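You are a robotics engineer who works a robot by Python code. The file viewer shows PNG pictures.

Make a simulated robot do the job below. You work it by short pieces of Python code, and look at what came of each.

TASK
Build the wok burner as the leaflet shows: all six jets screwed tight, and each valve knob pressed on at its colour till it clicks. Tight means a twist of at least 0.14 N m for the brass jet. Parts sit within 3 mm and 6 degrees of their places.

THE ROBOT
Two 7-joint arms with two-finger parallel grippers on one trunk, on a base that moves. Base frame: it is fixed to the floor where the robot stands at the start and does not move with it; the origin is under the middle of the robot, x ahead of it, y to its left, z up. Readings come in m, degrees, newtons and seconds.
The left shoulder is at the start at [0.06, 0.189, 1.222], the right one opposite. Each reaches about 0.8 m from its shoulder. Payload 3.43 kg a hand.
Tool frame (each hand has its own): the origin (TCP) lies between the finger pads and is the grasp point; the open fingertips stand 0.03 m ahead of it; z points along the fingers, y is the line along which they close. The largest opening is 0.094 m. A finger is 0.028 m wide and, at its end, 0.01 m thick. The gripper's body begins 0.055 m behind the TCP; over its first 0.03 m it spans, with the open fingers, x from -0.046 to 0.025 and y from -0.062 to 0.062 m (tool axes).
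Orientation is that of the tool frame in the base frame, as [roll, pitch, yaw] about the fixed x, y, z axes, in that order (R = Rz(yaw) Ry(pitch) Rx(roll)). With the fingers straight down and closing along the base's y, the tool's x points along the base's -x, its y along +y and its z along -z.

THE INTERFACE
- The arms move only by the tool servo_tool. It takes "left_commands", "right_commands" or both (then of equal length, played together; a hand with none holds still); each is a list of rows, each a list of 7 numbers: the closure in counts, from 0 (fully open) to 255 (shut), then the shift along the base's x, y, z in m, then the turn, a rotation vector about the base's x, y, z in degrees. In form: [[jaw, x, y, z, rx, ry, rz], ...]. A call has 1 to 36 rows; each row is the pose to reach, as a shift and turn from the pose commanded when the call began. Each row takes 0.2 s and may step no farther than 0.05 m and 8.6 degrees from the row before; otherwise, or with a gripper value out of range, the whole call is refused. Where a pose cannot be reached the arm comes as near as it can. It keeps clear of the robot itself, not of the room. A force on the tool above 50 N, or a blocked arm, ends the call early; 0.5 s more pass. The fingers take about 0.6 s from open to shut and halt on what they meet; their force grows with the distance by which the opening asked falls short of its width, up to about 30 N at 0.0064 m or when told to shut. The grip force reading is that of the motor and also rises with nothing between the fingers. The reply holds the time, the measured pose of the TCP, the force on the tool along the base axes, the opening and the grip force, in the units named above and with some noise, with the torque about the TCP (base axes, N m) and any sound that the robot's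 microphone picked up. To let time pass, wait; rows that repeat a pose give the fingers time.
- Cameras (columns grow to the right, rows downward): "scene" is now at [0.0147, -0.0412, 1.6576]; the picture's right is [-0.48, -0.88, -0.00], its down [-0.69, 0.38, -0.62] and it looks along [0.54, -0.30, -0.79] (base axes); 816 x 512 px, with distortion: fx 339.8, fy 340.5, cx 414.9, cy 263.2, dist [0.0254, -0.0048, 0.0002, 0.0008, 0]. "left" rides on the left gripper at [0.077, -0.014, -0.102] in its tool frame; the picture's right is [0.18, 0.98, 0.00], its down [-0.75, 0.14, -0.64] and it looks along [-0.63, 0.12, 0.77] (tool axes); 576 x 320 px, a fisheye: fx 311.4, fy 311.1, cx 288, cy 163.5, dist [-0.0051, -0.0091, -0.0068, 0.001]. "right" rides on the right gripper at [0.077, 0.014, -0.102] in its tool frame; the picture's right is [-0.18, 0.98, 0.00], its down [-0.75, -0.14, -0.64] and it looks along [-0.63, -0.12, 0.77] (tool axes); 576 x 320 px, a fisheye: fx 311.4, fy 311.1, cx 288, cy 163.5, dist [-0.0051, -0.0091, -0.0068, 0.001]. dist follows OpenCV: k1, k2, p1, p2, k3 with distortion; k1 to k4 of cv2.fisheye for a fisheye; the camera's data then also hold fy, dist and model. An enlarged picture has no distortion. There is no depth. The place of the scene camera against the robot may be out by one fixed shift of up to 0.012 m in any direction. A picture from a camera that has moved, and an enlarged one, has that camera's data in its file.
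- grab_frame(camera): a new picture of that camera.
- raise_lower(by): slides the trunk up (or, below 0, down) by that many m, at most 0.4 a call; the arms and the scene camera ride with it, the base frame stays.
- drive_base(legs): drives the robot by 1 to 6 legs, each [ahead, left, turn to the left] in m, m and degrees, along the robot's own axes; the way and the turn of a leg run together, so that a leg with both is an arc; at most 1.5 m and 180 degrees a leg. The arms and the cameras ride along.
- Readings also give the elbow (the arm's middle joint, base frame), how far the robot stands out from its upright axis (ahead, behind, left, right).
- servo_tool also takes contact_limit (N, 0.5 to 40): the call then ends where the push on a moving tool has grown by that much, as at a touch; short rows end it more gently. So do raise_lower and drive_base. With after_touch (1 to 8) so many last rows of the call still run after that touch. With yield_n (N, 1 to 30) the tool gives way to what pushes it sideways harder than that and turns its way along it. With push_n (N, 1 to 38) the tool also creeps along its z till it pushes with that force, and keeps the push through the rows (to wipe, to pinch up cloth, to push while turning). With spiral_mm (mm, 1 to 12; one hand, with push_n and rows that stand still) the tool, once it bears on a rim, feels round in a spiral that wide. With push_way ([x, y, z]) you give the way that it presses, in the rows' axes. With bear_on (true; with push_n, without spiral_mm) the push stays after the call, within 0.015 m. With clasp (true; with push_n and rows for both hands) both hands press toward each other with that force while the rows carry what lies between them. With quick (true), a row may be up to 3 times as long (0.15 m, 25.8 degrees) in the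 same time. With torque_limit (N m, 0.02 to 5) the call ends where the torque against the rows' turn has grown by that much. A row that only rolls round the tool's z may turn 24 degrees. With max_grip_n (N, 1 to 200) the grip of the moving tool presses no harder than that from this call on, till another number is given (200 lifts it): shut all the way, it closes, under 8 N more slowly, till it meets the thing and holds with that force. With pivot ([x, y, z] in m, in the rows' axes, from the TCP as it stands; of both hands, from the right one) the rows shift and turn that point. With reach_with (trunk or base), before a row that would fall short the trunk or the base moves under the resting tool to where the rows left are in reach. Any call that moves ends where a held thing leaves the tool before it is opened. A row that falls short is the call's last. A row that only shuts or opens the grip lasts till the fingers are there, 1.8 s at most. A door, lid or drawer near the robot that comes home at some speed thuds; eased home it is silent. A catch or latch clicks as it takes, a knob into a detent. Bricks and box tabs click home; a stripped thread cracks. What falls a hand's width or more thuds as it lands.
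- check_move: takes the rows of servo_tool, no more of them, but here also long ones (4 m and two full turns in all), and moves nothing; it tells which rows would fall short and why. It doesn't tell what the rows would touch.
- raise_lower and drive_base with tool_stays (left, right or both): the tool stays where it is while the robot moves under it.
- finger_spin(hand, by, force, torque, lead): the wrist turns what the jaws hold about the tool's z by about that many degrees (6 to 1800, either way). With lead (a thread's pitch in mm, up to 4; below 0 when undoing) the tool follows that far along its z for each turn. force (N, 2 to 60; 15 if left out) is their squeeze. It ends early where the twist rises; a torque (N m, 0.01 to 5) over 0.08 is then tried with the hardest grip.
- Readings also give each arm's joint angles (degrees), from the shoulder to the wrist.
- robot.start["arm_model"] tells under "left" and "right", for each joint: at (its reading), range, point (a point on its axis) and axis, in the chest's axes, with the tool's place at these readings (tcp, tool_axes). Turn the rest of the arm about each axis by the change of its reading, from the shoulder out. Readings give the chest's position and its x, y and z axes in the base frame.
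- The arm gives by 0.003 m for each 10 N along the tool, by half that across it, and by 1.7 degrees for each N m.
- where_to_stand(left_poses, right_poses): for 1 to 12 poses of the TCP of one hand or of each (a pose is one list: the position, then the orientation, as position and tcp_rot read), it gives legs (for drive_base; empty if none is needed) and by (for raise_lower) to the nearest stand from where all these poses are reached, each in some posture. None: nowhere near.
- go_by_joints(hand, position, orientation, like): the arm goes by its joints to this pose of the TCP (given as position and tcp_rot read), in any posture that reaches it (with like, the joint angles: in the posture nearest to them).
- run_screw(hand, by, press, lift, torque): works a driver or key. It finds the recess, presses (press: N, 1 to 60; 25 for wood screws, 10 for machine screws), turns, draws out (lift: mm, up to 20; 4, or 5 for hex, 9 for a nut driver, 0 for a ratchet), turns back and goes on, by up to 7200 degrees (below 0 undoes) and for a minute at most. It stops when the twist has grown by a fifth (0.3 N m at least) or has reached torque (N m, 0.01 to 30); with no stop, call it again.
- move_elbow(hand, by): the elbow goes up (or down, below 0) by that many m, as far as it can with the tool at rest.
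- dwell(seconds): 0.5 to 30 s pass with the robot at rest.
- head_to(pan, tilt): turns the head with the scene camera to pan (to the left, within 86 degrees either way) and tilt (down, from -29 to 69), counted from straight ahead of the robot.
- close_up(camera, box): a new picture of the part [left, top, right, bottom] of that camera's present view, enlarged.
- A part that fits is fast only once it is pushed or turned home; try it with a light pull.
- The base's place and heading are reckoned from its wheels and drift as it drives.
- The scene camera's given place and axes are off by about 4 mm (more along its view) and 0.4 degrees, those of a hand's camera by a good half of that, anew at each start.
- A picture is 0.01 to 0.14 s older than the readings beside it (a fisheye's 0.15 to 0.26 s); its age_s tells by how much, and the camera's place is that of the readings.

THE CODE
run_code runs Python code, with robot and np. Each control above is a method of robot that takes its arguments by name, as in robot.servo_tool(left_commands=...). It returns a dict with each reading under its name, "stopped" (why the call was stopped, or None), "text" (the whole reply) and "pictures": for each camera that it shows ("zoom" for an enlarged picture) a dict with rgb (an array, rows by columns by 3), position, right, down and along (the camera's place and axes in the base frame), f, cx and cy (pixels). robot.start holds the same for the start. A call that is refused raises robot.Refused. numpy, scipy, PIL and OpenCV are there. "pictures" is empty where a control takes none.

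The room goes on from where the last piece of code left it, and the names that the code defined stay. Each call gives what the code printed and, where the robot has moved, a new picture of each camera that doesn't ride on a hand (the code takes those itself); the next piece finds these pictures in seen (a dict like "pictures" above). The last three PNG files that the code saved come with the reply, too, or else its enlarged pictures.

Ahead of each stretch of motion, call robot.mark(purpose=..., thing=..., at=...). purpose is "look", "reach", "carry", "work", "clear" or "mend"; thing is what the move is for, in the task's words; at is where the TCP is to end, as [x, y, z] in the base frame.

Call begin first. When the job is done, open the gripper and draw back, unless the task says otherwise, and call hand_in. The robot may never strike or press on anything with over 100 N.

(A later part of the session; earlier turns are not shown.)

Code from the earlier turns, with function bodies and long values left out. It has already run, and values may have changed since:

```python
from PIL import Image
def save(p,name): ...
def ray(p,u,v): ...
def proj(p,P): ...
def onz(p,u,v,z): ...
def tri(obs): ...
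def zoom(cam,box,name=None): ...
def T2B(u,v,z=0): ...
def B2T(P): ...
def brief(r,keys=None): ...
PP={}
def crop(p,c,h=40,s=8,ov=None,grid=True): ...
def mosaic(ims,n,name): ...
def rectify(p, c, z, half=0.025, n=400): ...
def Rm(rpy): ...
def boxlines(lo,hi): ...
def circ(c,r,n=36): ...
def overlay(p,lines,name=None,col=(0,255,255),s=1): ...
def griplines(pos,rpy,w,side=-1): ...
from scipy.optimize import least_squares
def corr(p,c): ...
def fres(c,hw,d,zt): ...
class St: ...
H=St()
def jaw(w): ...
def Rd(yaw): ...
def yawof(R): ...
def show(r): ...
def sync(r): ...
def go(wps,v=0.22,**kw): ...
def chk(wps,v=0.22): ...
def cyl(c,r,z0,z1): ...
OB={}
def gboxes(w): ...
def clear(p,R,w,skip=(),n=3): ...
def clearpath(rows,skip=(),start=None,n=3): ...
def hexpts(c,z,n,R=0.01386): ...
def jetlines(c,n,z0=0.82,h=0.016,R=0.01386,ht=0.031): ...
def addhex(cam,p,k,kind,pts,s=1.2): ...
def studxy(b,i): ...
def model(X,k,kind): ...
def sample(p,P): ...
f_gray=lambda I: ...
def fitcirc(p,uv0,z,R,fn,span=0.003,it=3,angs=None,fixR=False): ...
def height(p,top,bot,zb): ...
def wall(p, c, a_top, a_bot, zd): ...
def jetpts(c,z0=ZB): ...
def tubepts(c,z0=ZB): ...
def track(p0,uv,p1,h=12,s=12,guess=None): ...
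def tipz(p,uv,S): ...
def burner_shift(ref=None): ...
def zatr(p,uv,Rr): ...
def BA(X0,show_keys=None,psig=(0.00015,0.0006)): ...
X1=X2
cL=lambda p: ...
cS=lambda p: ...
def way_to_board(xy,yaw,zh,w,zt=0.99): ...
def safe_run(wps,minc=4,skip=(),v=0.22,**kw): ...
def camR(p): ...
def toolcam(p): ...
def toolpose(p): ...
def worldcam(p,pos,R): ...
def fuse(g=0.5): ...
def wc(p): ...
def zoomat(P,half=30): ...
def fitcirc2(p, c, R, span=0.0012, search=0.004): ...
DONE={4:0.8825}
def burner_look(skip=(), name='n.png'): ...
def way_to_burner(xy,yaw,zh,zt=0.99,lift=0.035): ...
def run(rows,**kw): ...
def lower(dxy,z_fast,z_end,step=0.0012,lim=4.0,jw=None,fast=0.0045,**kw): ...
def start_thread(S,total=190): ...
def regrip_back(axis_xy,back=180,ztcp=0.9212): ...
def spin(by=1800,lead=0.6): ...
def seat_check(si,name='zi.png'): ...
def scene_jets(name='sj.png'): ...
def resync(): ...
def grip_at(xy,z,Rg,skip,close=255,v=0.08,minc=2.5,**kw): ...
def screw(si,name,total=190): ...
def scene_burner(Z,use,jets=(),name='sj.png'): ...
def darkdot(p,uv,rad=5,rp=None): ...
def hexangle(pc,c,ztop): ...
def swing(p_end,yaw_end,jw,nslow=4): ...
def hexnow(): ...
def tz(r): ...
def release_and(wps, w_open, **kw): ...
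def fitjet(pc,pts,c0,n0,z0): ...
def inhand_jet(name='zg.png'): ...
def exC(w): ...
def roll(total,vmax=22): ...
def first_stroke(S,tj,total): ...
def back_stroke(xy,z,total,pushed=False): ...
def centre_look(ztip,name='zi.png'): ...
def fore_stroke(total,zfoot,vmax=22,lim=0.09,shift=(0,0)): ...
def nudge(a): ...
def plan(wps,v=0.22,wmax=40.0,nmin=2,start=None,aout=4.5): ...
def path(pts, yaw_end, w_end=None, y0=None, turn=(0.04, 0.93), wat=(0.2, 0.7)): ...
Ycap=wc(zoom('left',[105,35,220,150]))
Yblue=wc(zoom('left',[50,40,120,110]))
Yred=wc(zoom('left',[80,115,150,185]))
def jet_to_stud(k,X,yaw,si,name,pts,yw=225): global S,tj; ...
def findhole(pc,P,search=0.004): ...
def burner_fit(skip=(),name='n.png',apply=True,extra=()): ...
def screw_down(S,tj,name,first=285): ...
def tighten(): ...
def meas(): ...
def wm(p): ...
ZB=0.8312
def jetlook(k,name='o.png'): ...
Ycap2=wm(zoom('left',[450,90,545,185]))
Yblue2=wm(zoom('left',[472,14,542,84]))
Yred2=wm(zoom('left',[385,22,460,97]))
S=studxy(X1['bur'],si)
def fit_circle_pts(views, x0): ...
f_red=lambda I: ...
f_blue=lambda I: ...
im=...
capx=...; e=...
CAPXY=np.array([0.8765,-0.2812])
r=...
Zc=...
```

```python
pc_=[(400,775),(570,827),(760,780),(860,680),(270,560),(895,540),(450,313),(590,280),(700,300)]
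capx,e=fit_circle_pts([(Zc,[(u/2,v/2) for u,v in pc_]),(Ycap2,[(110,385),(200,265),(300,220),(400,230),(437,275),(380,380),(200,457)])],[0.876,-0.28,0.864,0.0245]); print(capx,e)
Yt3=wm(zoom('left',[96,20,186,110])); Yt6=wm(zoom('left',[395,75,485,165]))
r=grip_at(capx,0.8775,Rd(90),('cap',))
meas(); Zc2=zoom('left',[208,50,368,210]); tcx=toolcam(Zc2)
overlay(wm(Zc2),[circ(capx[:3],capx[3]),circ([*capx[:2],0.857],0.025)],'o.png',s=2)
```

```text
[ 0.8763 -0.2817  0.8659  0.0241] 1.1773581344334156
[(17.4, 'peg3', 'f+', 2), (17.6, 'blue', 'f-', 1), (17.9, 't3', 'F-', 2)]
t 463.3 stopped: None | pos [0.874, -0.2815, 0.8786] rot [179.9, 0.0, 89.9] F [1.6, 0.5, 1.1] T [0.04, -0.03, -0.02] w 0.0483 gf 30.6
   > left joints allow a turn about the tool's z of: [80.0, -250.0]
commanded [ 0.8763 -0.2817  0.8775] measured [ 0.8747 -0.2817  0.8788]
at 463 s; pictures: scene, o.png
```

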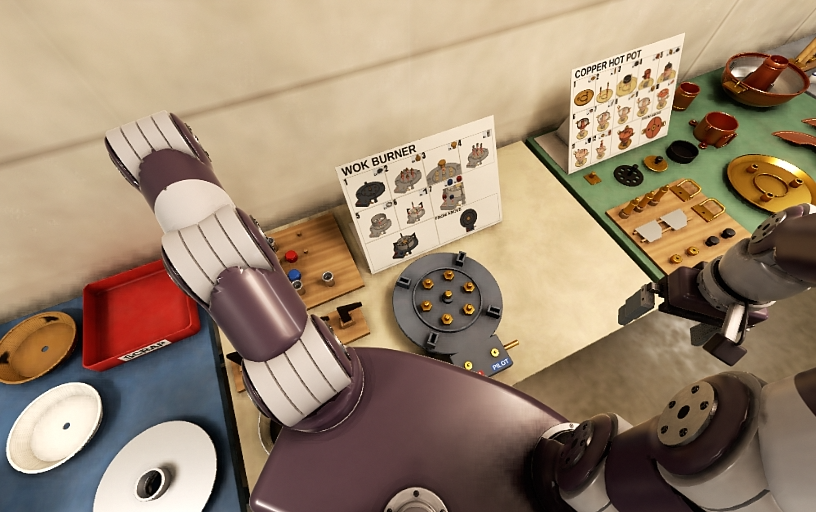

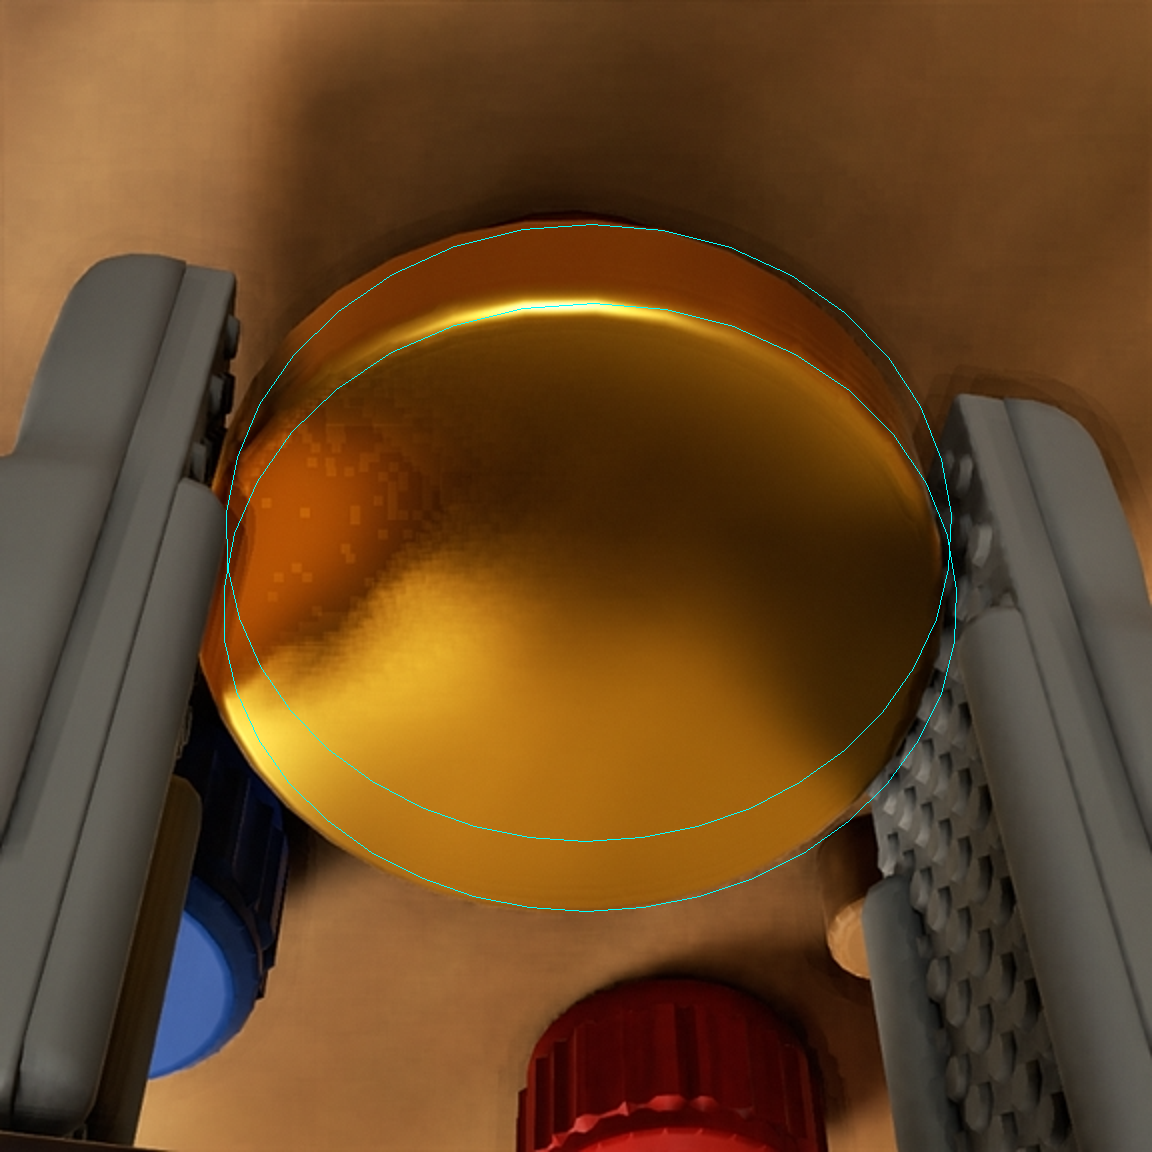

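```python
def settle_fuse(g=0.6):
    H.p=H.p+g*(H.mp-H.p)
settle_fuse(); del OB['cap']
tc_=np.array([0.0,0.0,0.0473]); C3=np.r_[X1['bur'][:2],0.9105]; yw=105
robot.mark(purpose='carry',thing='centre cap to the post',at=[C3[0],C3[1],0.939])
r=safe_run(path([H.p+[0,0,0.04],[0.84,-0.32,0.985],[0.68,-0.45,1.02],[C3[0]+0.015,C3[1]+0.011,1.0],[C3[0],C3[1],0.975]],yw),minc=3)
assert r and not r['stopped']
r=go([(np.r_[C3[:2],0.963],H.R,255)],v=0.04)
save(meas(),'l.png'); d=burner_fit(); dxy=(C3-H.R@tc_-H.p)[:2]; print(H.p,dxy)
Zc3=zoom('left',[208,50,368,210]); print(track(Zc2,(290,152),Zc3,h=30,s=10))
```

```text
16 [(24.2, 'blue', 'f-', 0), (33.0, 'post', 'f+', 15), (34.2, 'peg2', 'f+', 0), (45.4, 'red', 'f+', 0)]
t 467.7 stopped: None | pos [0.5136, -0.5719, 0.9756] rot [179.9, -0.2, 104.9] F [1.0, -0.6, -2.7] T [-0.01, -0.02, 0.0] w 0.0483 gf 30.4
   > left joints allow a turn about the tool's z of: [180.0, -160.0]
t 468.6 stopped: None | pos [0.5141, -0.5719, 0.9639] rot [179.9, -0.2, 104.9] F [-0.3, -0.9, -3.0] T [0.0, 0.0, 0.02] w 0.0483 gf 29.7
   > left joints allow a turn about the tool's z of: [180.0, -160.0]
commanded [ 0.5134 -0.5726  0.963 ] measured [ 0.5144 -0.5724  0.9638]
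seen [1, 3, 4, 5] offset mm [-0.98 -0.52 -1.77 -0.29  0.05  0.94] res mm [ 0.07 -0.01  3.69 -3.87 -0.02  0.04 -0.08 -0.  ]
[ 0.5144 -0.5721  0.9648] [-0.001  -0.0005]
((np.int64(300), np.float64(153.1351968795061)), 0.6612055897712708)
at 469 s; pictures: scene, l.png, n.png
```

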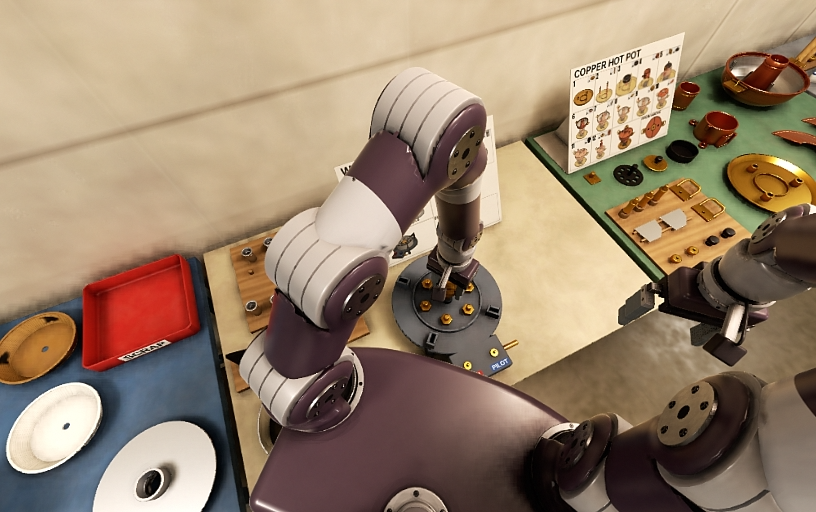

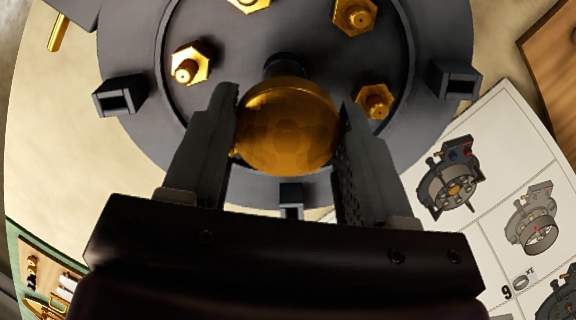

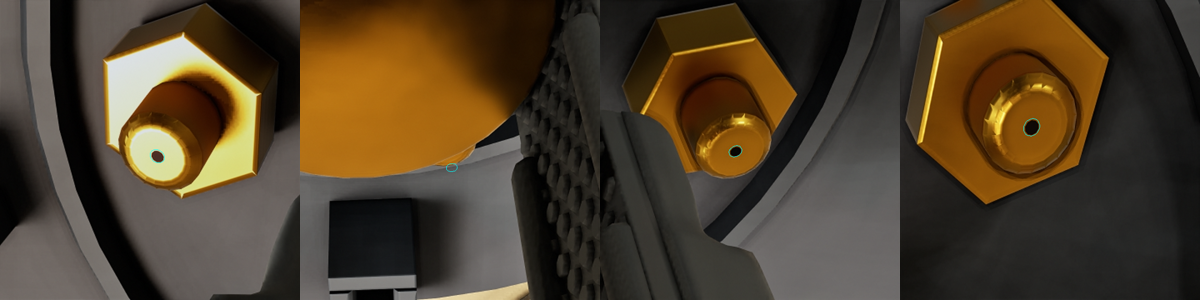

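```python
r=lower(dxy,0.9605,0.932,step=0.0018,fast=0.002)
meas(); d=burner_fit(skip=(2,3)); print('post in tool',(C3-H.p)@H.R*1000,H.p)
```

```text
t 472.2 stopped: stopped in row 15 (left hand): the force on the tool changed by as much as was asked; the commanded pose now lies on the row's line, as far along as the tool got | pos [0.5115, -0.5737, 0.9412] rot [179.9, -0.2, 104.9] F [-0.7, 0.9, -3.5] T [0.0, -0.01, 0.0] w 0.0483 gf 30.3
   > left joints allow a turn about the tool's z of: [180.0, -160.0]
   > stopped in row 15 (left hand): the force on the tool changed by as much as was asked; the commanded pose now lies on the row's line, as far along as the tool got
commanded [ 0.5134 -0.5726  0.9412] measured [ 0.5115 -0.5732  0.9412]
seen [1, 4, 5] offset mm [ 0.5  -0.19  0.38 -0.11  0.02  0.47] res mm [ 0.02 -0.03  0.03  0.01 -0.05  0.02]
post in tool [-0.3113  0.4346 30.3207] [ 0.5129 -0.5724  0.9408]
at 472 s; pictures: scene, n.png
```

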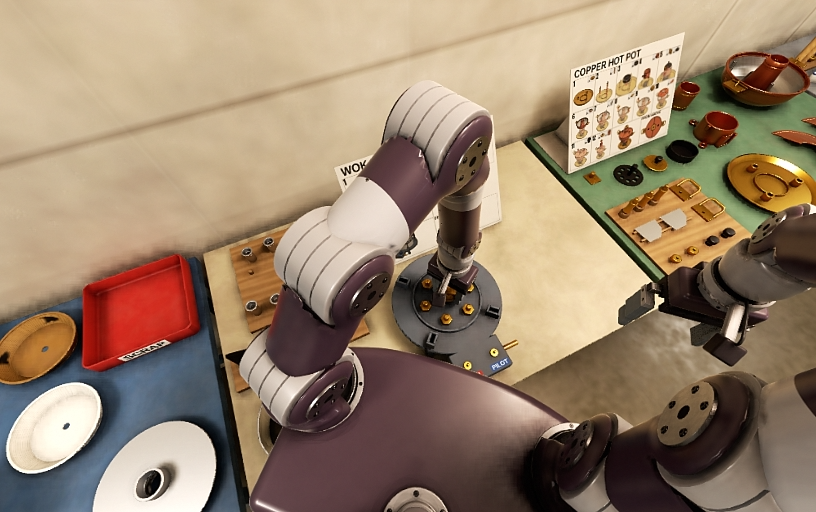

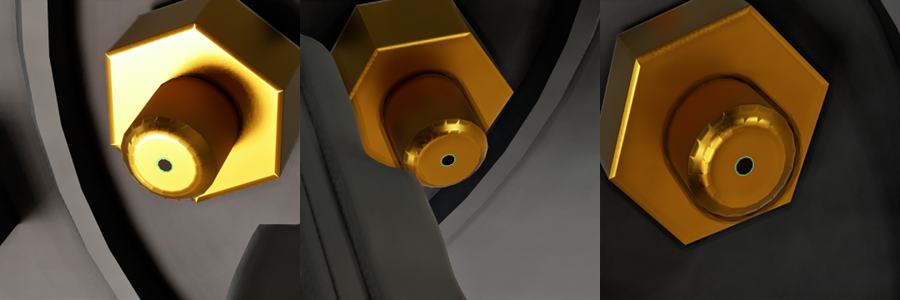

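```python
robot.mark(purpose='work',thing='press the centre cap home',at=[C3[0],C3[1],0.940])
r=run([[255,0,0,0,0,0,0]]*4,push_n=10)
meas(); d=burner_fit(skip=(2,3)); print('post in tool',(C3-H.p)@H.R*1000,H.p)
Y4=zoom('right',[490,0,576,86],'y4.png')
```

```text
t 473.1 stopped: None | pos [0.5114, -0.5741, 0.9409] rot [179.9, -0.1, 104.9] F [1.3, 1.3, 7.1] T [-0.02, 0.07, 0.02] w 0.0483 gf 29.9
   > left joints allow a turn about the tool's z of: [180.0, -160.0]
commanded [ 0.5129 -0.5724  0.9409] measured [ 0.5115 -0.5733  0.941 ]
seen [1, 4, 5] offset mm [ 0.28  0.31  0.21 -0.16 -0.09  0.67] res mm [ 0.03 -0.02  0.06  0.01 -0.1   0.01]
post in tool [-0.0894  0.7885 30.1925] [ 0.5126 -0.5727  0.9407]
at 473 s; pictures: scene, n.png, y4.png
```

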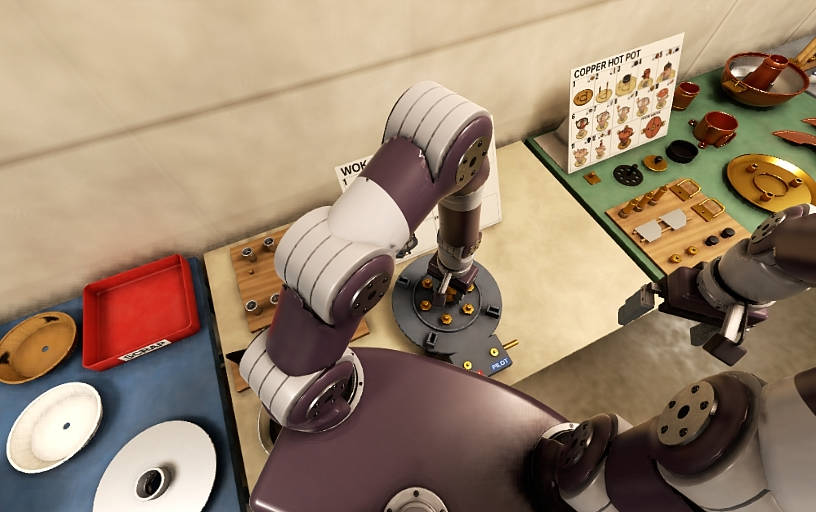

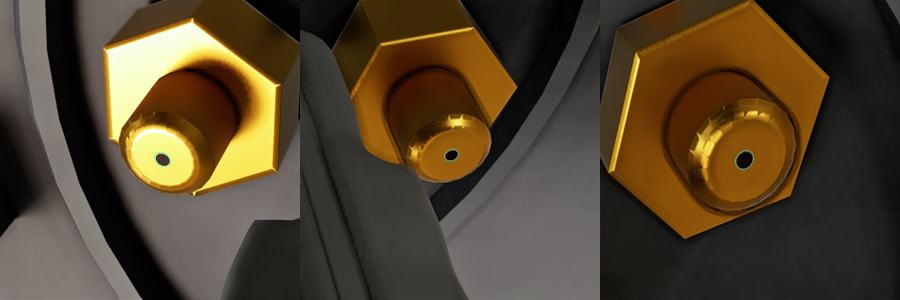

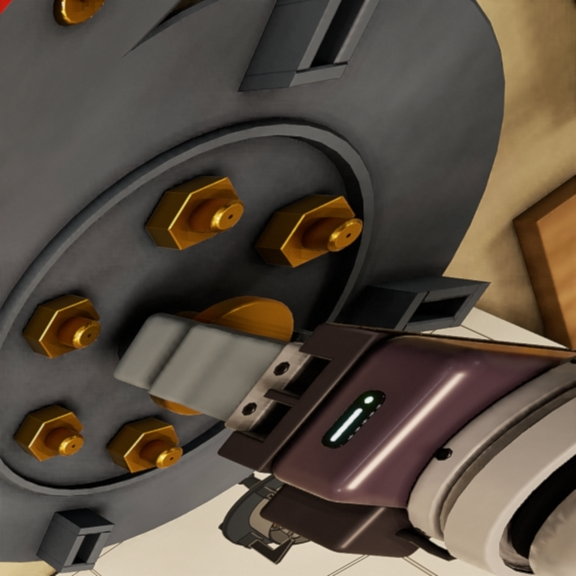

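```python
ZRIM=0.8733
for k in ['t1','t2','t3','t4','t5','t6']:
    PP[k]=np.r_[X1[k],ZRIM]; OB[k]=tubepts(PP[k],0.8323)
    print(k,PP[k],[(y,float(clear([*PP[k][:2],0.890],Rd(y),0.042,skip=(k,),n=1)[0][0])) for y in (90,110,130,150,170)])
OB['post']=np.vstack([cyl(C3,0.025,0.919,0.929),cyl(C3,0.015,0.88,0.92)])
H.p[2]-=0.003   # the press still lies in the command
robot.mark(purpose='reach',thing='first tube',at=[*PP['t1'][:2],0.890])
def relax_open(w):
    return [[255,0,0,0.003,0,0,0],[jaw(w),0,0,0.003,0,0,0]]
def release_go(w_open,mk,unload=0.0,minc=2.0,skip=()):
    # ease off, open, and go on along the path, all in one call
    p0,j0=H.p.copy(),H.j; H.p=H.p+[0,0,unload]; H.j=jaw(w_open)
    rows=plan(mk()); cp=clearpath(rows,n=4,skip=skip); print(len(rows),cp); H.p=p0
    if cp[0][0]<minc: H.j=j0; print('NOT RUN'); return None
    rows[:,3]+=unload
    return run(np.vstack([[jaw(w_open),0,0,unload,0,0,0],rows]))
def tubelook(k,name='o.png'):
    save(meas(),'l.png'); Z=zoom('left',[228,40,348,160]); pc=wm(Z)
    c,R,e,n=fitcirc(pc,proj(pc,PP[k])[0],ZRIM,0.0144,f_gray,span=0.004); print('rim',c,round(R*1000,2),'moved',(c-PP[k])[:2]*1000,round(e*1000,2),n)
    overlay(pc,[circ(c,R),circ([c[0],c[1],ZB],0.0105)],name); return c,R,e
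P=PP['t1']
r=release_go(0.060,lambda:path([H.p+[0,0,0.03],[0.56,-0.545,1.0],[0.68,-0.46,1.005],[P[0]-0.012,P[1]-0.01,0.96],[P[0],P[1],0.917]],120,0.042,wat=(0.3,0.8)),unload=0.003,skip=('post',))
if r:
    Zlf=zoom('scene',[440,125,510,190]); Zlf2=zoom('scene',[440,195,500,245]); Zlf3=zoom('scene',[375,215,445,270])
    mosaic([Image.fromarray(z['rgb']) for z in (Zlf,Zlf2,Zlf3)],2,'leaf.png')
    c,R,e=tubelook('t1')
```

```text
t1 [ 0.7646 -0.3908  0.8733] [(90, 45.0), (110, 35.6), (130, 30.1), (150, 31.3), (170, 30.3)]
t2 [ 0.7955 -0.3185  0.8733] [(90, 7.1), (110, 7.0), (130, 11.5), (150, 9.1), (170, 11.3)]
t3 [ 0.7967 -0.2623  0.8733] [(90, 26.8), (110, 17.1), (130, 11.7), (150, 7.9), (170, 10.0)]
t4 [ 0.8205 -0.2084  0.8733] [(90, 25.4), (110, 15.7), (130, 10.4), (150, 13.0), (170, 11.7)]
t5 [ 0.9595 -0.3342  0.8733] [(90, 16.9), (110, 18.3), (130, 15.8), (150, 12.9), (170, 15.8)]
t6 [ 0.9684 -0.275   0.8733] [(90, 15.0), (110, 15.0), (130, 14.7), (150, 11.5), (170, 14.3)]
13 [(12.6, 's1', 'f-', 0), (14.4, 's4', 'f+', 0), (15.2, 't1', 'f-', 12), (28.6, 's5', 'f+', 0)]
t 476.9 stopped: None | pos [0.7642, -0.3904, 0.9167] rot [179.8, 0.0, 119.9] F [-0.2, 0.4, -0.6] T [-0.01, 0.0, 0.02] w 0.0413 gf 0.1
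   > left joints allow a turn about the tool's z of: [140.0, -200.0]
commanded [ 0.7646 -0.3908  0.917 ] measured [ 0.7641 -0.3903  0.9162]
rim [ 0.7647 -0.391   0.8733] 14.32 moved [ 0.062  -0.1406] 0.04 72
at 477 s; pictures: scene, leaf.png, l.png, o.png
```

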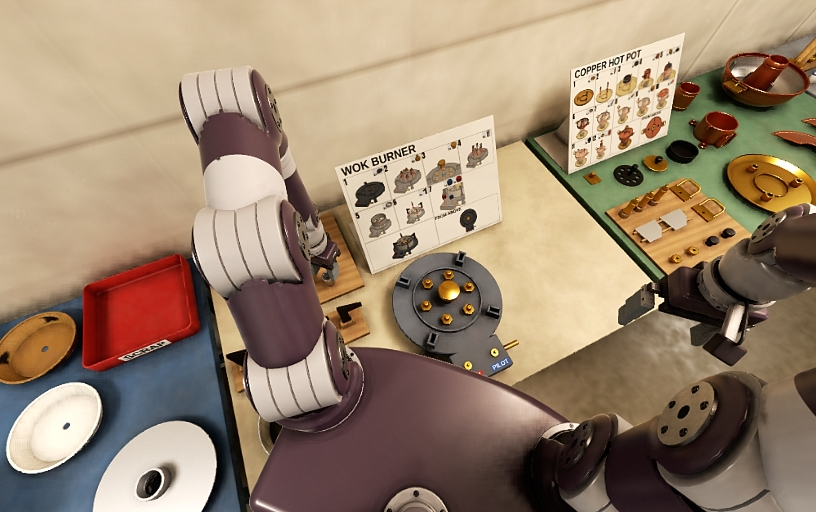

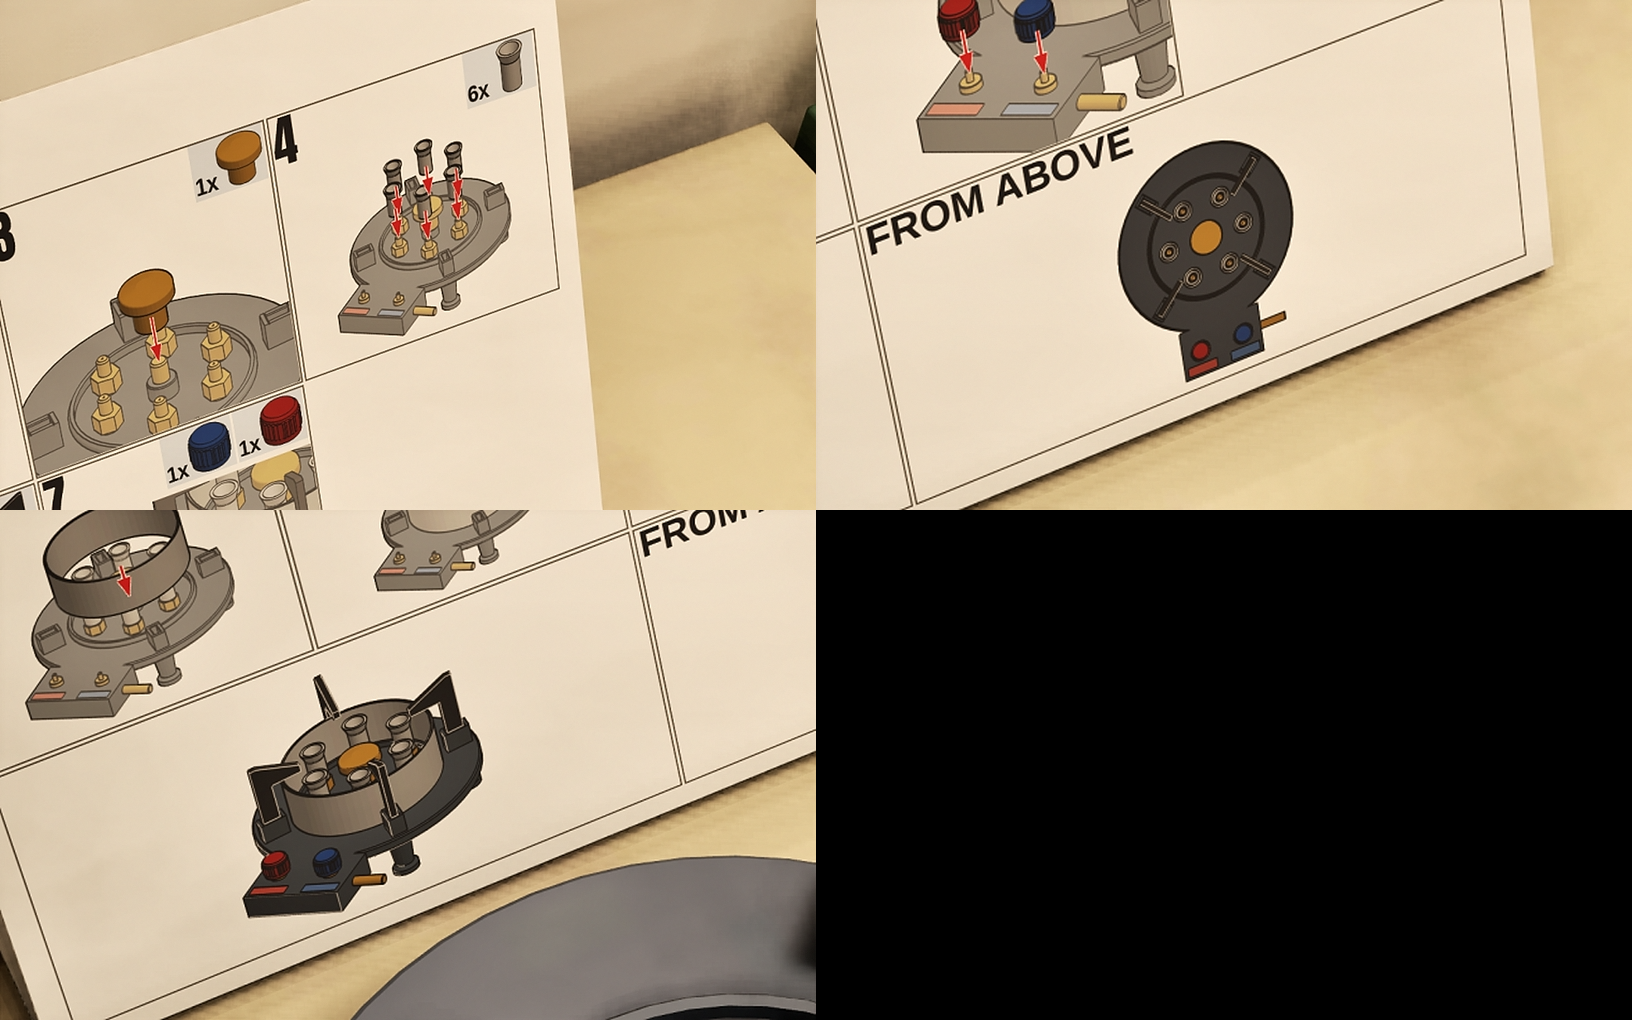

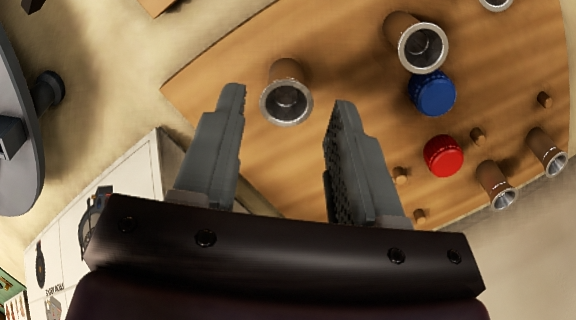

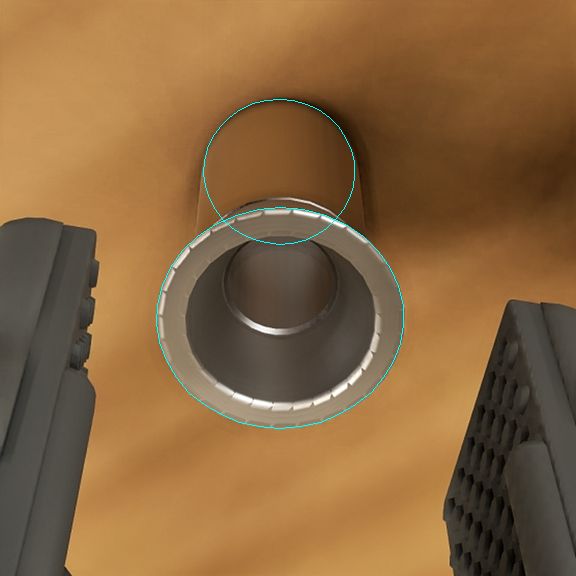

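```python
r=grip_at(c,0.890,Rd(120),('t1',))
def inhand_tube(name='zg.png'):
    meas(); Z=zoom('left',[228,40,348,160]); tc=toolcam(Z); dz=(H.p[2]+H.mp[2])/2-ZRIM
    # the tool frame has z down, so flip it for the level-circle fit
    Fl=np.diag([1.,-1,-1]); q=dict(tc); q['position']=Fl@tc['position']
    for k in('right','down','along'): q[k]=Fl@tc[k]
    angs=list(range(-55,56,4))+list(range(125,236,4))
    c,R,e,n=fitcirc(q,proj(q,[0,0,-dz])[0],-dz,0.0144,f_gray,span=0.003,angs=angs)
    print('rim in tool',(Fl@c)*1000,'R',round(R*1000,2),round(e*1000,2),n)
    overlay(q,[circ(c,R),circ(c-[0,0,0.0421],0.0107)],name,s=2); H.tq=q; return Fl@c,R
tr,Rr_=inhand_tube()
```

```text
[(31.6, 't2', 'f+', 1), (36.6, 'sup2', 'cam', 2), (51.8, 'sup1', 'cam', 2)]
t 478.4 stopped: None | pos [0.7646, -0.3908, 0.8907] rot [179.9, -0.1, 119.8] F [-0.3, -0.9, 1.3] T [0.01, -0.05, 0.03] w 0.026 gf 30.1
   > left joints allow a turn about the tool's z of: [300.0, -360.0]
commanded [ 0.7647 -0.391   0.89  ] measured [ 0.7635 -0.3907  0.8904]
rim in tool [-1.3675  0.1691 16.9223] R 14.41 0.04 52
at 478 s; pictures: scene, zg.png
```

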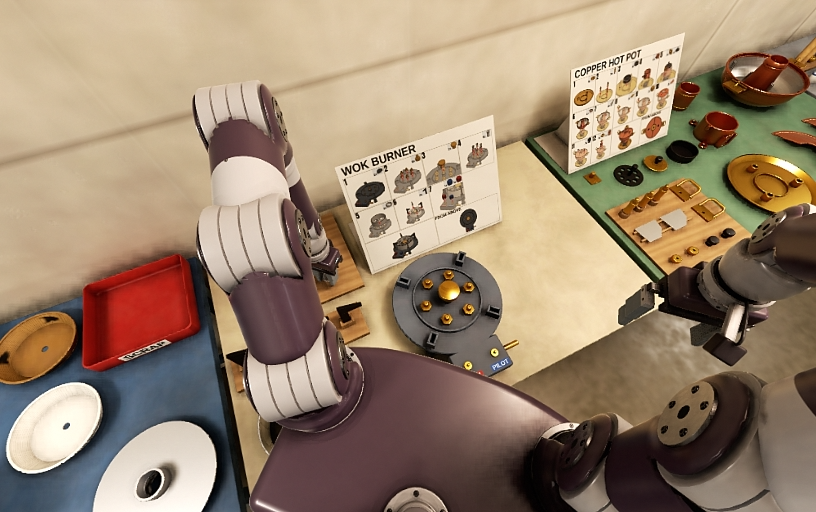

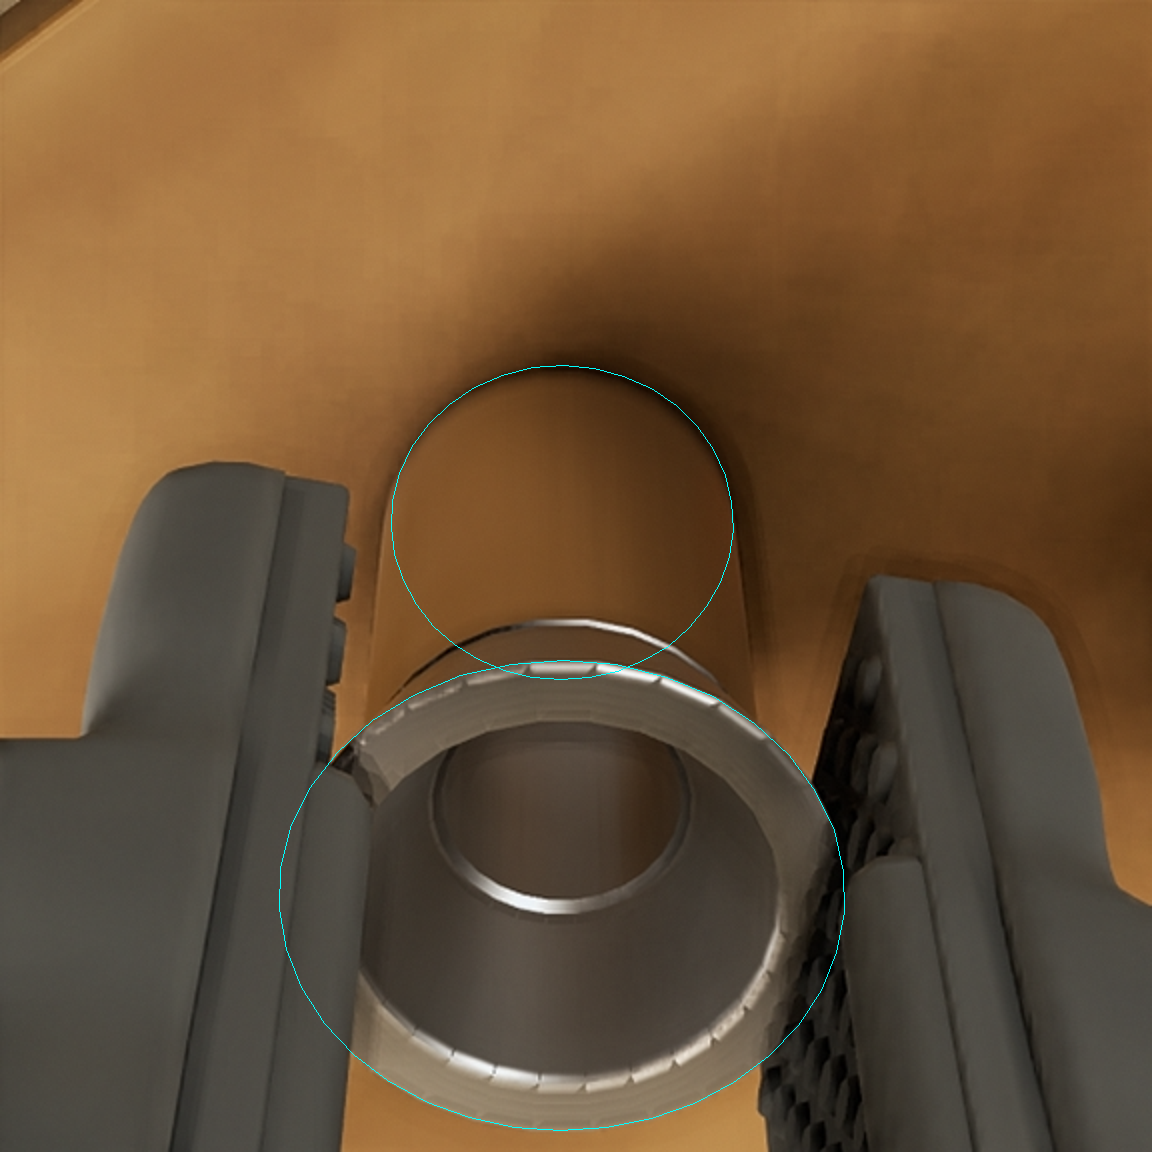

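```python
TUBED=set()
def tube_carry(k,si,tr,Rr_,name,yw=120,pts=None):
    global tt,S
    ex=(Rr_-0.01436)/0.0144*0.119
    tt=np.array([tr[0]+ex*0.65*0.7,0.0001,tr[2]-ex*0.7+0.0421]); del OB[k]
    S=studxy(X1['bur'],si); S[2]=0.9098; T=S-Rd(yw)@tt; d=np.array([0.68,-0.46])-T[:2]; d/=np.linalg.norm(d)
    robot.mark(purpose='carry',thing=name+' onto its jet',at=[T[0],T[1],T[2]-0.014])
    pts=pts or []
    r=safe_run(path([H.p+[0,0,0.045]]+pts+[[0.68,-0.46,1.03],np.r_[T[:2]+d*0.015,1.025],np.r_[T[:2],T[2]+0.036]],yw),minc=3)
    if r is None or r['stopped']: return None
    r=go([(np.r_[T[:2],T[2]+0.024],H.R,255)],v=0.04)
    save(meas(),'l.png'); d=burner_fit(skip=[i for i in range(6) if i in TUBED or hidden(i)]); dxy=(S-H.R@tt-H.p)[:2]; print(H.p,'correction',dxy)
    return dxy
def hidden(i):
    # is this jet's tip behind the held tube, the cap or a fitted tube?
    P=studxy(X1['bur'],i); P[2]=0.9098; o=wc(H.pic)['position']; L=np.linspace(0,0.97,200)[:,None]*(P-o)+o
    obs=[(H.p+H.R@np.array([tt[0],0,0]),0.0150,H.p[2]-tt[2]+0.034,H.p[2]-tt[2]+0.043),(H.p+H.R@np.array([tt[0],0,0]),0.0115,H.p[2]-tt[2],H.p[2]-tt[2]+0.043),(C3,0.026,0.918,0.93)]+[(studxy(X1['bur'],j),0.0155,0.896,0.939) for j in TUBED]
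    return any(((np.linalg.norm(L[:,:2]-c[:2],axis=1)<rr)&(L[:,2]>z0)&(L[:,2]<z1)).any() for c,rr,z0,z1 in obs)
settle_fuse(0.5)
si=3; dxy=tube_carry('t1',si,tr,Rr_,'first tube')
Zi=zoom('left',[228,20,348,140]); overlay(wc(Zi),[circ(H.p+H.R@tt,0.0107),circ(S,0.001)],'zi.png',s=2)
```

```text
13 [(40.2, 'sup2', 'cam', 0), (47.5, 't2', 'F+', 0), (48.4, 'post', 'f-', 12), (54.3, 'sup1', 'cam', 0)]
t 481.9 stopped: None | pos [0.5491, -0.6165, 1.0056] rot [179.9, -0.1, 119.8] F [0.4, -1.0, -0.1] T [0.04, 0.0, 0.01] w 0.026 gf 30.0
   > left joints allow a turn about the tool's z of: [190.0, -150.0]
t 482.8 stopped: None | pos [0.5523, -0.6151, 0.9903] rot [179.9, -0.1, 119.8] F [0.0, 0.5, 0.0] T [0.0, -0.02, -0.01] w 0.026 gf 30.2
   > left joints allow a turn about the tool's z of: [190.0, -150.0]
commanded [ 0.5523 -0.614   0.9925] measured [ 0.5526 -0.6148  0.9912]
seen [2, 4] offset mm [-1.17  1.   -1.03 -0.03 -0.04 -0.01] res mm [ 0.02  0.02 -0.02 -0.02]
[ 0.5535 -0.615   0.9936] correction [-0.0012  0.001 ]
at 483 s; pictures: scene, l.png, n.png, zi.png
```

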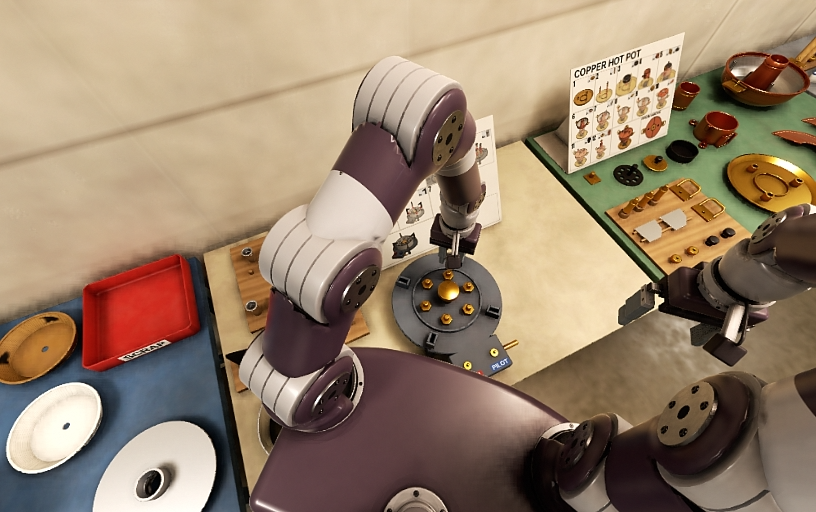

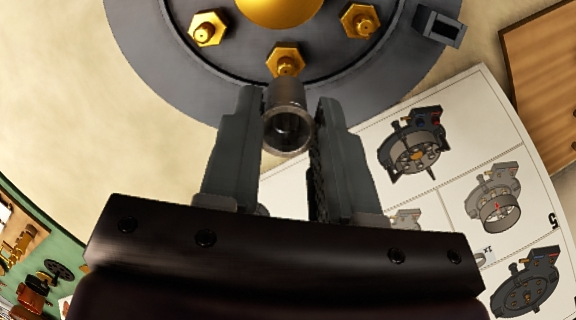

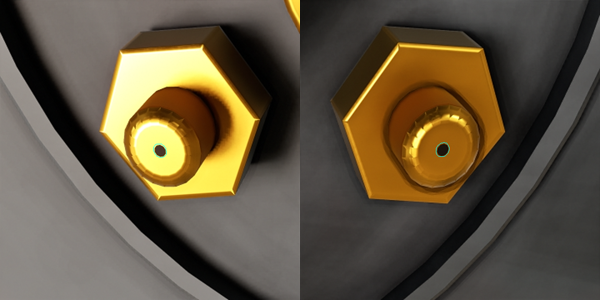

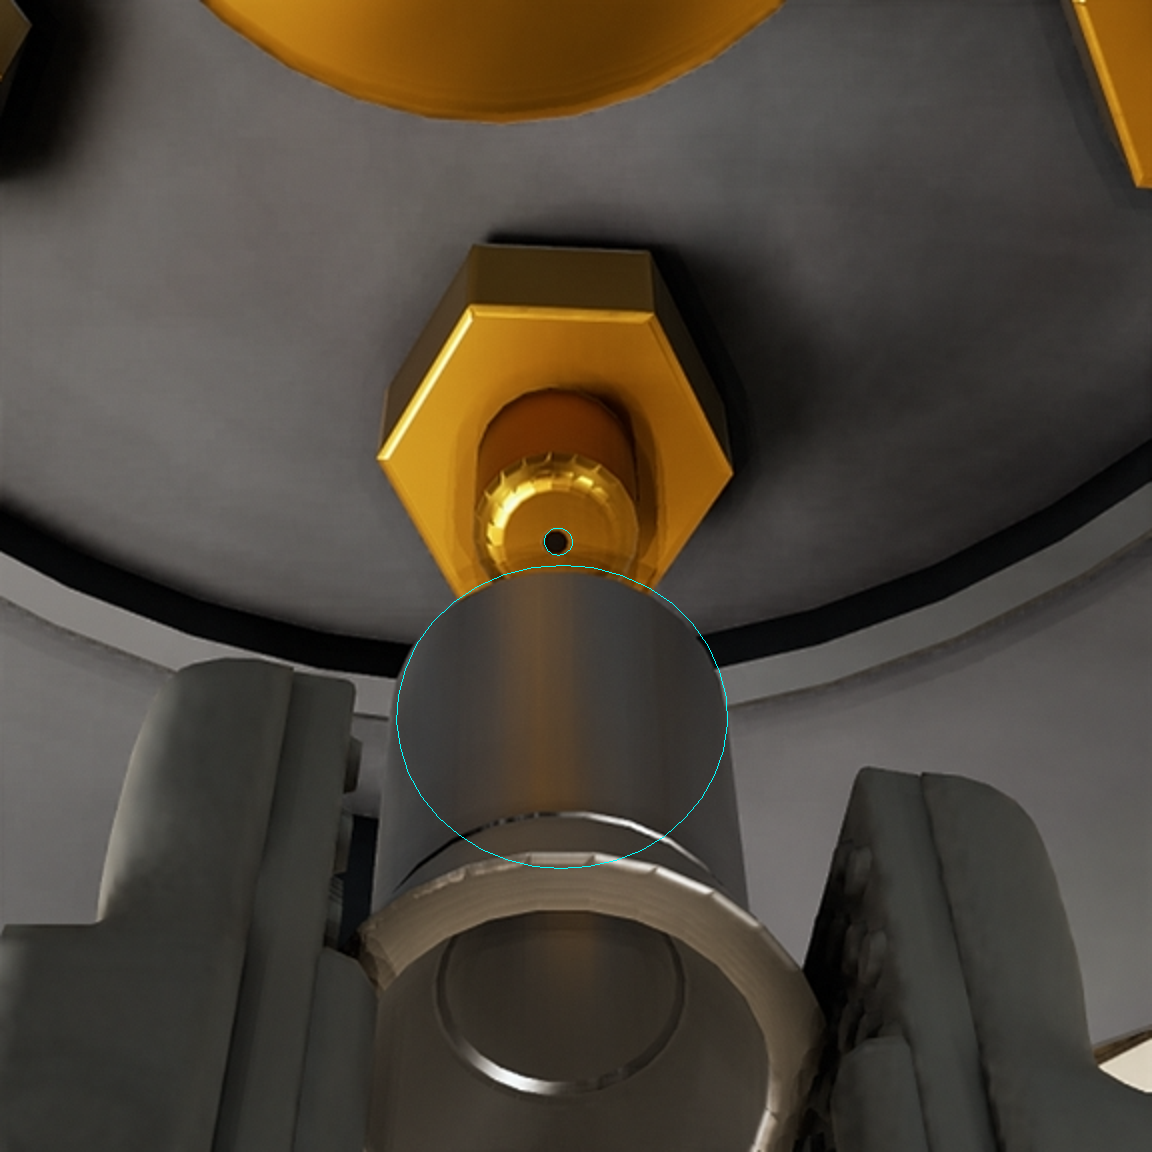

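```python
def tube_lower(dxy,g=0.65):
    zt=S[2]+tt[2]; H.p[:2]=H.p[:2]+dxy*(1-g)
    r=lower(dxy*g,zt+0.003,zt-0.019,step=0.002,lim=3.5)
    meas(); sunk=zt-H.mp[2]; print('sunk mm',round(sunk*1000,1)); Zi=zoom('left',[228,20,348,140],'zi.png'); return sunk
sunk=tube_lower(dxy)
```

```text
t 486.4 stopped: stopped in row 15 (left hand): the force on the tool changed by as much as was asked; the commanded pose now lies on the row's line, as far along as the tool got | pos [0.5498, -0.6137, 0.9553] rot [179.9, -0.1, 119.8] F [-0.6, 0.5, 0.1] T [-0.02, -0.02, 0.0] w 0.026 gf 29.8
   > left joints allow a turn about the tool's z of: [190.0, -150.0]
   > stopped in row 15 (left hand): the force on the tool changed by as much as was asked; the commanded pose now lies on the row's line, as far along as the tool got
commanded [ 0.5523 -0.614   0.9553] measured [ 0.5506 -0.6134  0.9552]
sunk mm 13.3
at 486 s; pictures: scene, zi.png
```

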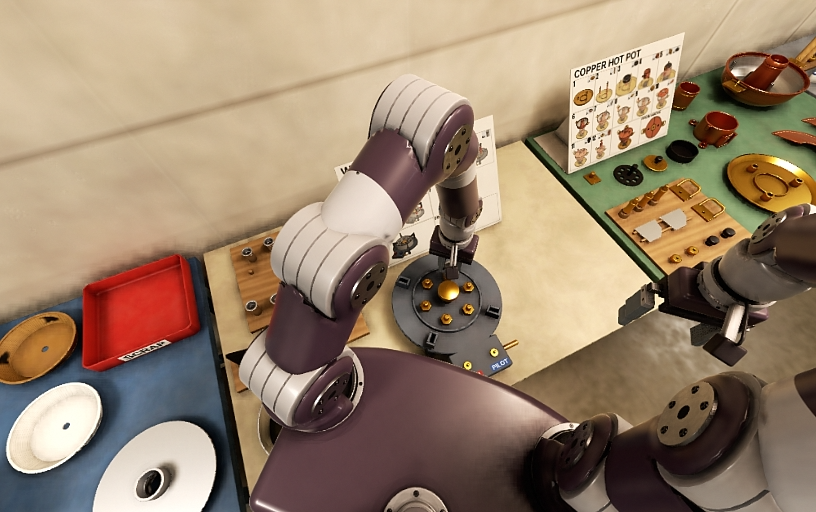

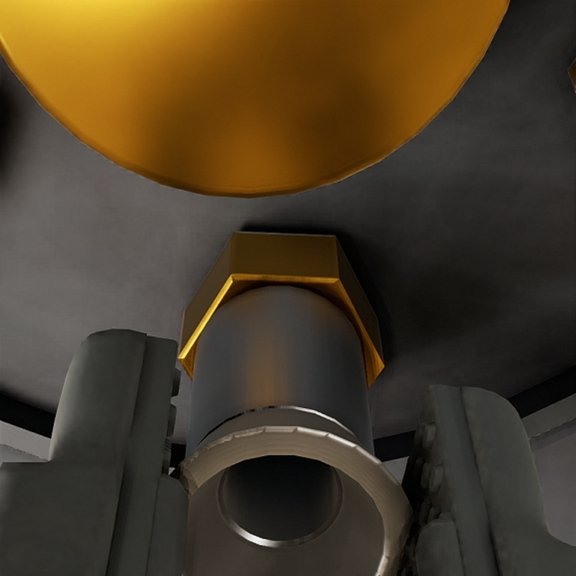

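```python
def tube_done(si):
    TUBED.add(si); OB['s%d'%si]=np.vstack([jetpts(studxy(X1['bur'],si),0.882),tubepts(studxy(X1['bur'],si),0.897)])
def tube_cycle(k,yaw,si_new,name,yw=None,wopen=0.040):
    global si
    yw=yaw if yw is None else yw
    tube_done(si); P=PP[k]; via=np.array([0.68,-0.46]); d=(P[:2]-via)/np.linalg.norm(P[:2]-via); far=np.linalg.norm(P[:2]-via)>0.16
    robot.mark(purpose='reach',thing=name,at=[P[0],P[1],0.890])
    mid=[np.r_[P[:2]-d*0.07,0.99]] if far else []
    r=release_go(wopen,lambda:path([H.p+[0,0,0.028],np.r_[H.p[:2]*0.75+via*0.25,1.012],[*via,1.015]]+mid+[np.r_[P[:2]-d*0.012,0.955],[P[0],P[1],0.917]],yaw,0.041))
    if r is None or r['stopped']: return
    c,R,e=tubelook(k)
    if np.linalg.norm((c-P)[:2])>0.003 or abs(R-0.0144)>0.0004 or e>0.0002: print('tube not as expected'); return
    r=grip_at(c,0.890,Rd(yaw),(k,))
    if r is None or r['stopped'] or not 0.024<r['left_grip_width']<0.029: return
    tr,Rr_=inhand_tube(); settle_fuse(0.4)
    if np.abs(tr[:2]).max()>0.003 or abs(Rr_-0.0144)>0.0004: return
    si=si_new
    dxy=tube_carry(k,si,tr,Rr_,name,yw,[np.r_[P[:2]-d*0.05,0.995]] if far else [])
    if dxy is None or np.abs(dxy).max()>0.003 or H.fitres>0.4: print('check the fit'); return
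    return tube_lower(dxy)
for i in range(6): print(i,[(y,float(clear([*studxy(X1['bur'],i)[:2],0.955],Rd(y),0.040,skip=('s%d'%i,),n=1)[0][0])) for y in (90,110,130,150)])
sunk=tube_cycle('t2',130,2,'second tube')
```

```text
0 [(90, 5.1), (110, 14.4), (130, 22.1), (150, 16.6)]
1 [(90, 1.5), (110, 2.6), (130, 0.7), (150, 5.1)]
2 [(90, 16.7), (110, 7.8), (130, 0.7), (150, 1.5)]
3 [(90, 5.1), (110, 14.4), (130, 22.1), (150, 16.6)]
4 [(90, 1.5), (110, 2.6), (130, 0.7), (150, 5.1)]
5 [(90, 16.7), (110, 7.8), (130, 0.7), (150, 1.5)]
14 [(5.4, 's3', 'f+', 0), (14.9, 't2', 'f-', 13), (16.9, 'post', 'f-', 0), (19.9, 't3', 'f+', 13)]
t 490.6 stopped: None | pos [0.7945, -0.318, 0.9165] rot [179.7, 0.1, 129.6] F [0.4, 0.7, 0.1] T [-0.01, 0.04, 0.01] w 0.041 gf 0.0
   > left joints allow a turn about the tool's z of: [130.0, -210.0]
commanded [ 0.7955 -0.3185  0.917 ] measured [ 0.7947 -0.3183  0.9164]
rim [ 0.7957 -0.3191  0.8733] 14.4 moved [ 0.2864 -0.6262] 0.04 72
[(11.0, 'blue', 'f+', 2), (15.0, 't3', 'f+', 1), (38.0, 'sup3', 'cam', 2)]
t 492.1 stopped: None | pos [0.795, -0.3188, 0.8901] rot [179.7, 0.0, 129.6] F [0.6, 0.2, -0.2] T [0.0, 0.01, -0.01] w 0.0277 gf 29.6
   > left joints allow a turn about the tool's z of: [290.0, -210.0]
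commanded [ 0.7957 -0.3191  0.89  ] measured [ 0.7951 -0.3183  0.89  ]
rim in tool [-1.3465  0.1306 16.7192] R 14.38 0.03 54
15 [(19.6, 'blue', 'f+', 0), (24.9, 't3', 'f+', 0), (41.6, 'sup3', 'cam', 0), (46.2, 'sup2', 'cam', 0)]
t 496.3 stopped: None | pos [0.4931, -0.6277, 1.0042] rot [179.7, 0.0, 129.6] F [-0.1, -0.5, -0.9] T [-0.02, -0.01, 0.02] w 0.0277 gf 30.1
   > left joints allow a turn about the tool's z of: [210.0, -130.0]
t 497.1 stopped: None | pos [0.495, -0.6274, 0.9911] rot [179.7, 0.0, 129.6] F [-0.2, -0.6, 0.6] T [-0.01, 0.0, -0.03] w 0.0277 gf 29.4
   > left joints allow a turn about the tool's z of: [210.0, -130.0]
commanded [ 0.4956 -0.6272  0.9925] measured [ 0.4952 -0.6275  0.9915]
seen [4, 5] offset mm [-0.04  0.58 -0.69 -0.21 -0.    0.31] res mm [ 0.01  0.07 -0.01 -0.07]
[ 0.4957 -0.6277  0.9932] correction [-0.      0.0006]
t 500.7 stopped: stopped in row 15 (left hand): the force on the tool changed by as much as was asked; the commanded pose now lies on the row's line, as far along as the tool got | pos [0.4943, -0.6259, 0.9547] rot [179.7, 0.0, 129.6] F [-0.5, 0.4, -0.6] T [-0.06, -0.02, 0.05] w 0.0277 gf 30.1
   > left joints allow a turn about the tool's z of: [210.0, -130.0]
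   > stopped in row 15 (left hand): the force on the tool changed by as much as was asked; the commanded pose now lies on the row's line, as far along as the tool got
commanded [ 0.4956 -0.6272  0.9547] measured [ 0.4942 -0.6257  0.9552]
sunk mm 13.3
at 501 s; pictures: scene, l.png, n.png, zi.png
```

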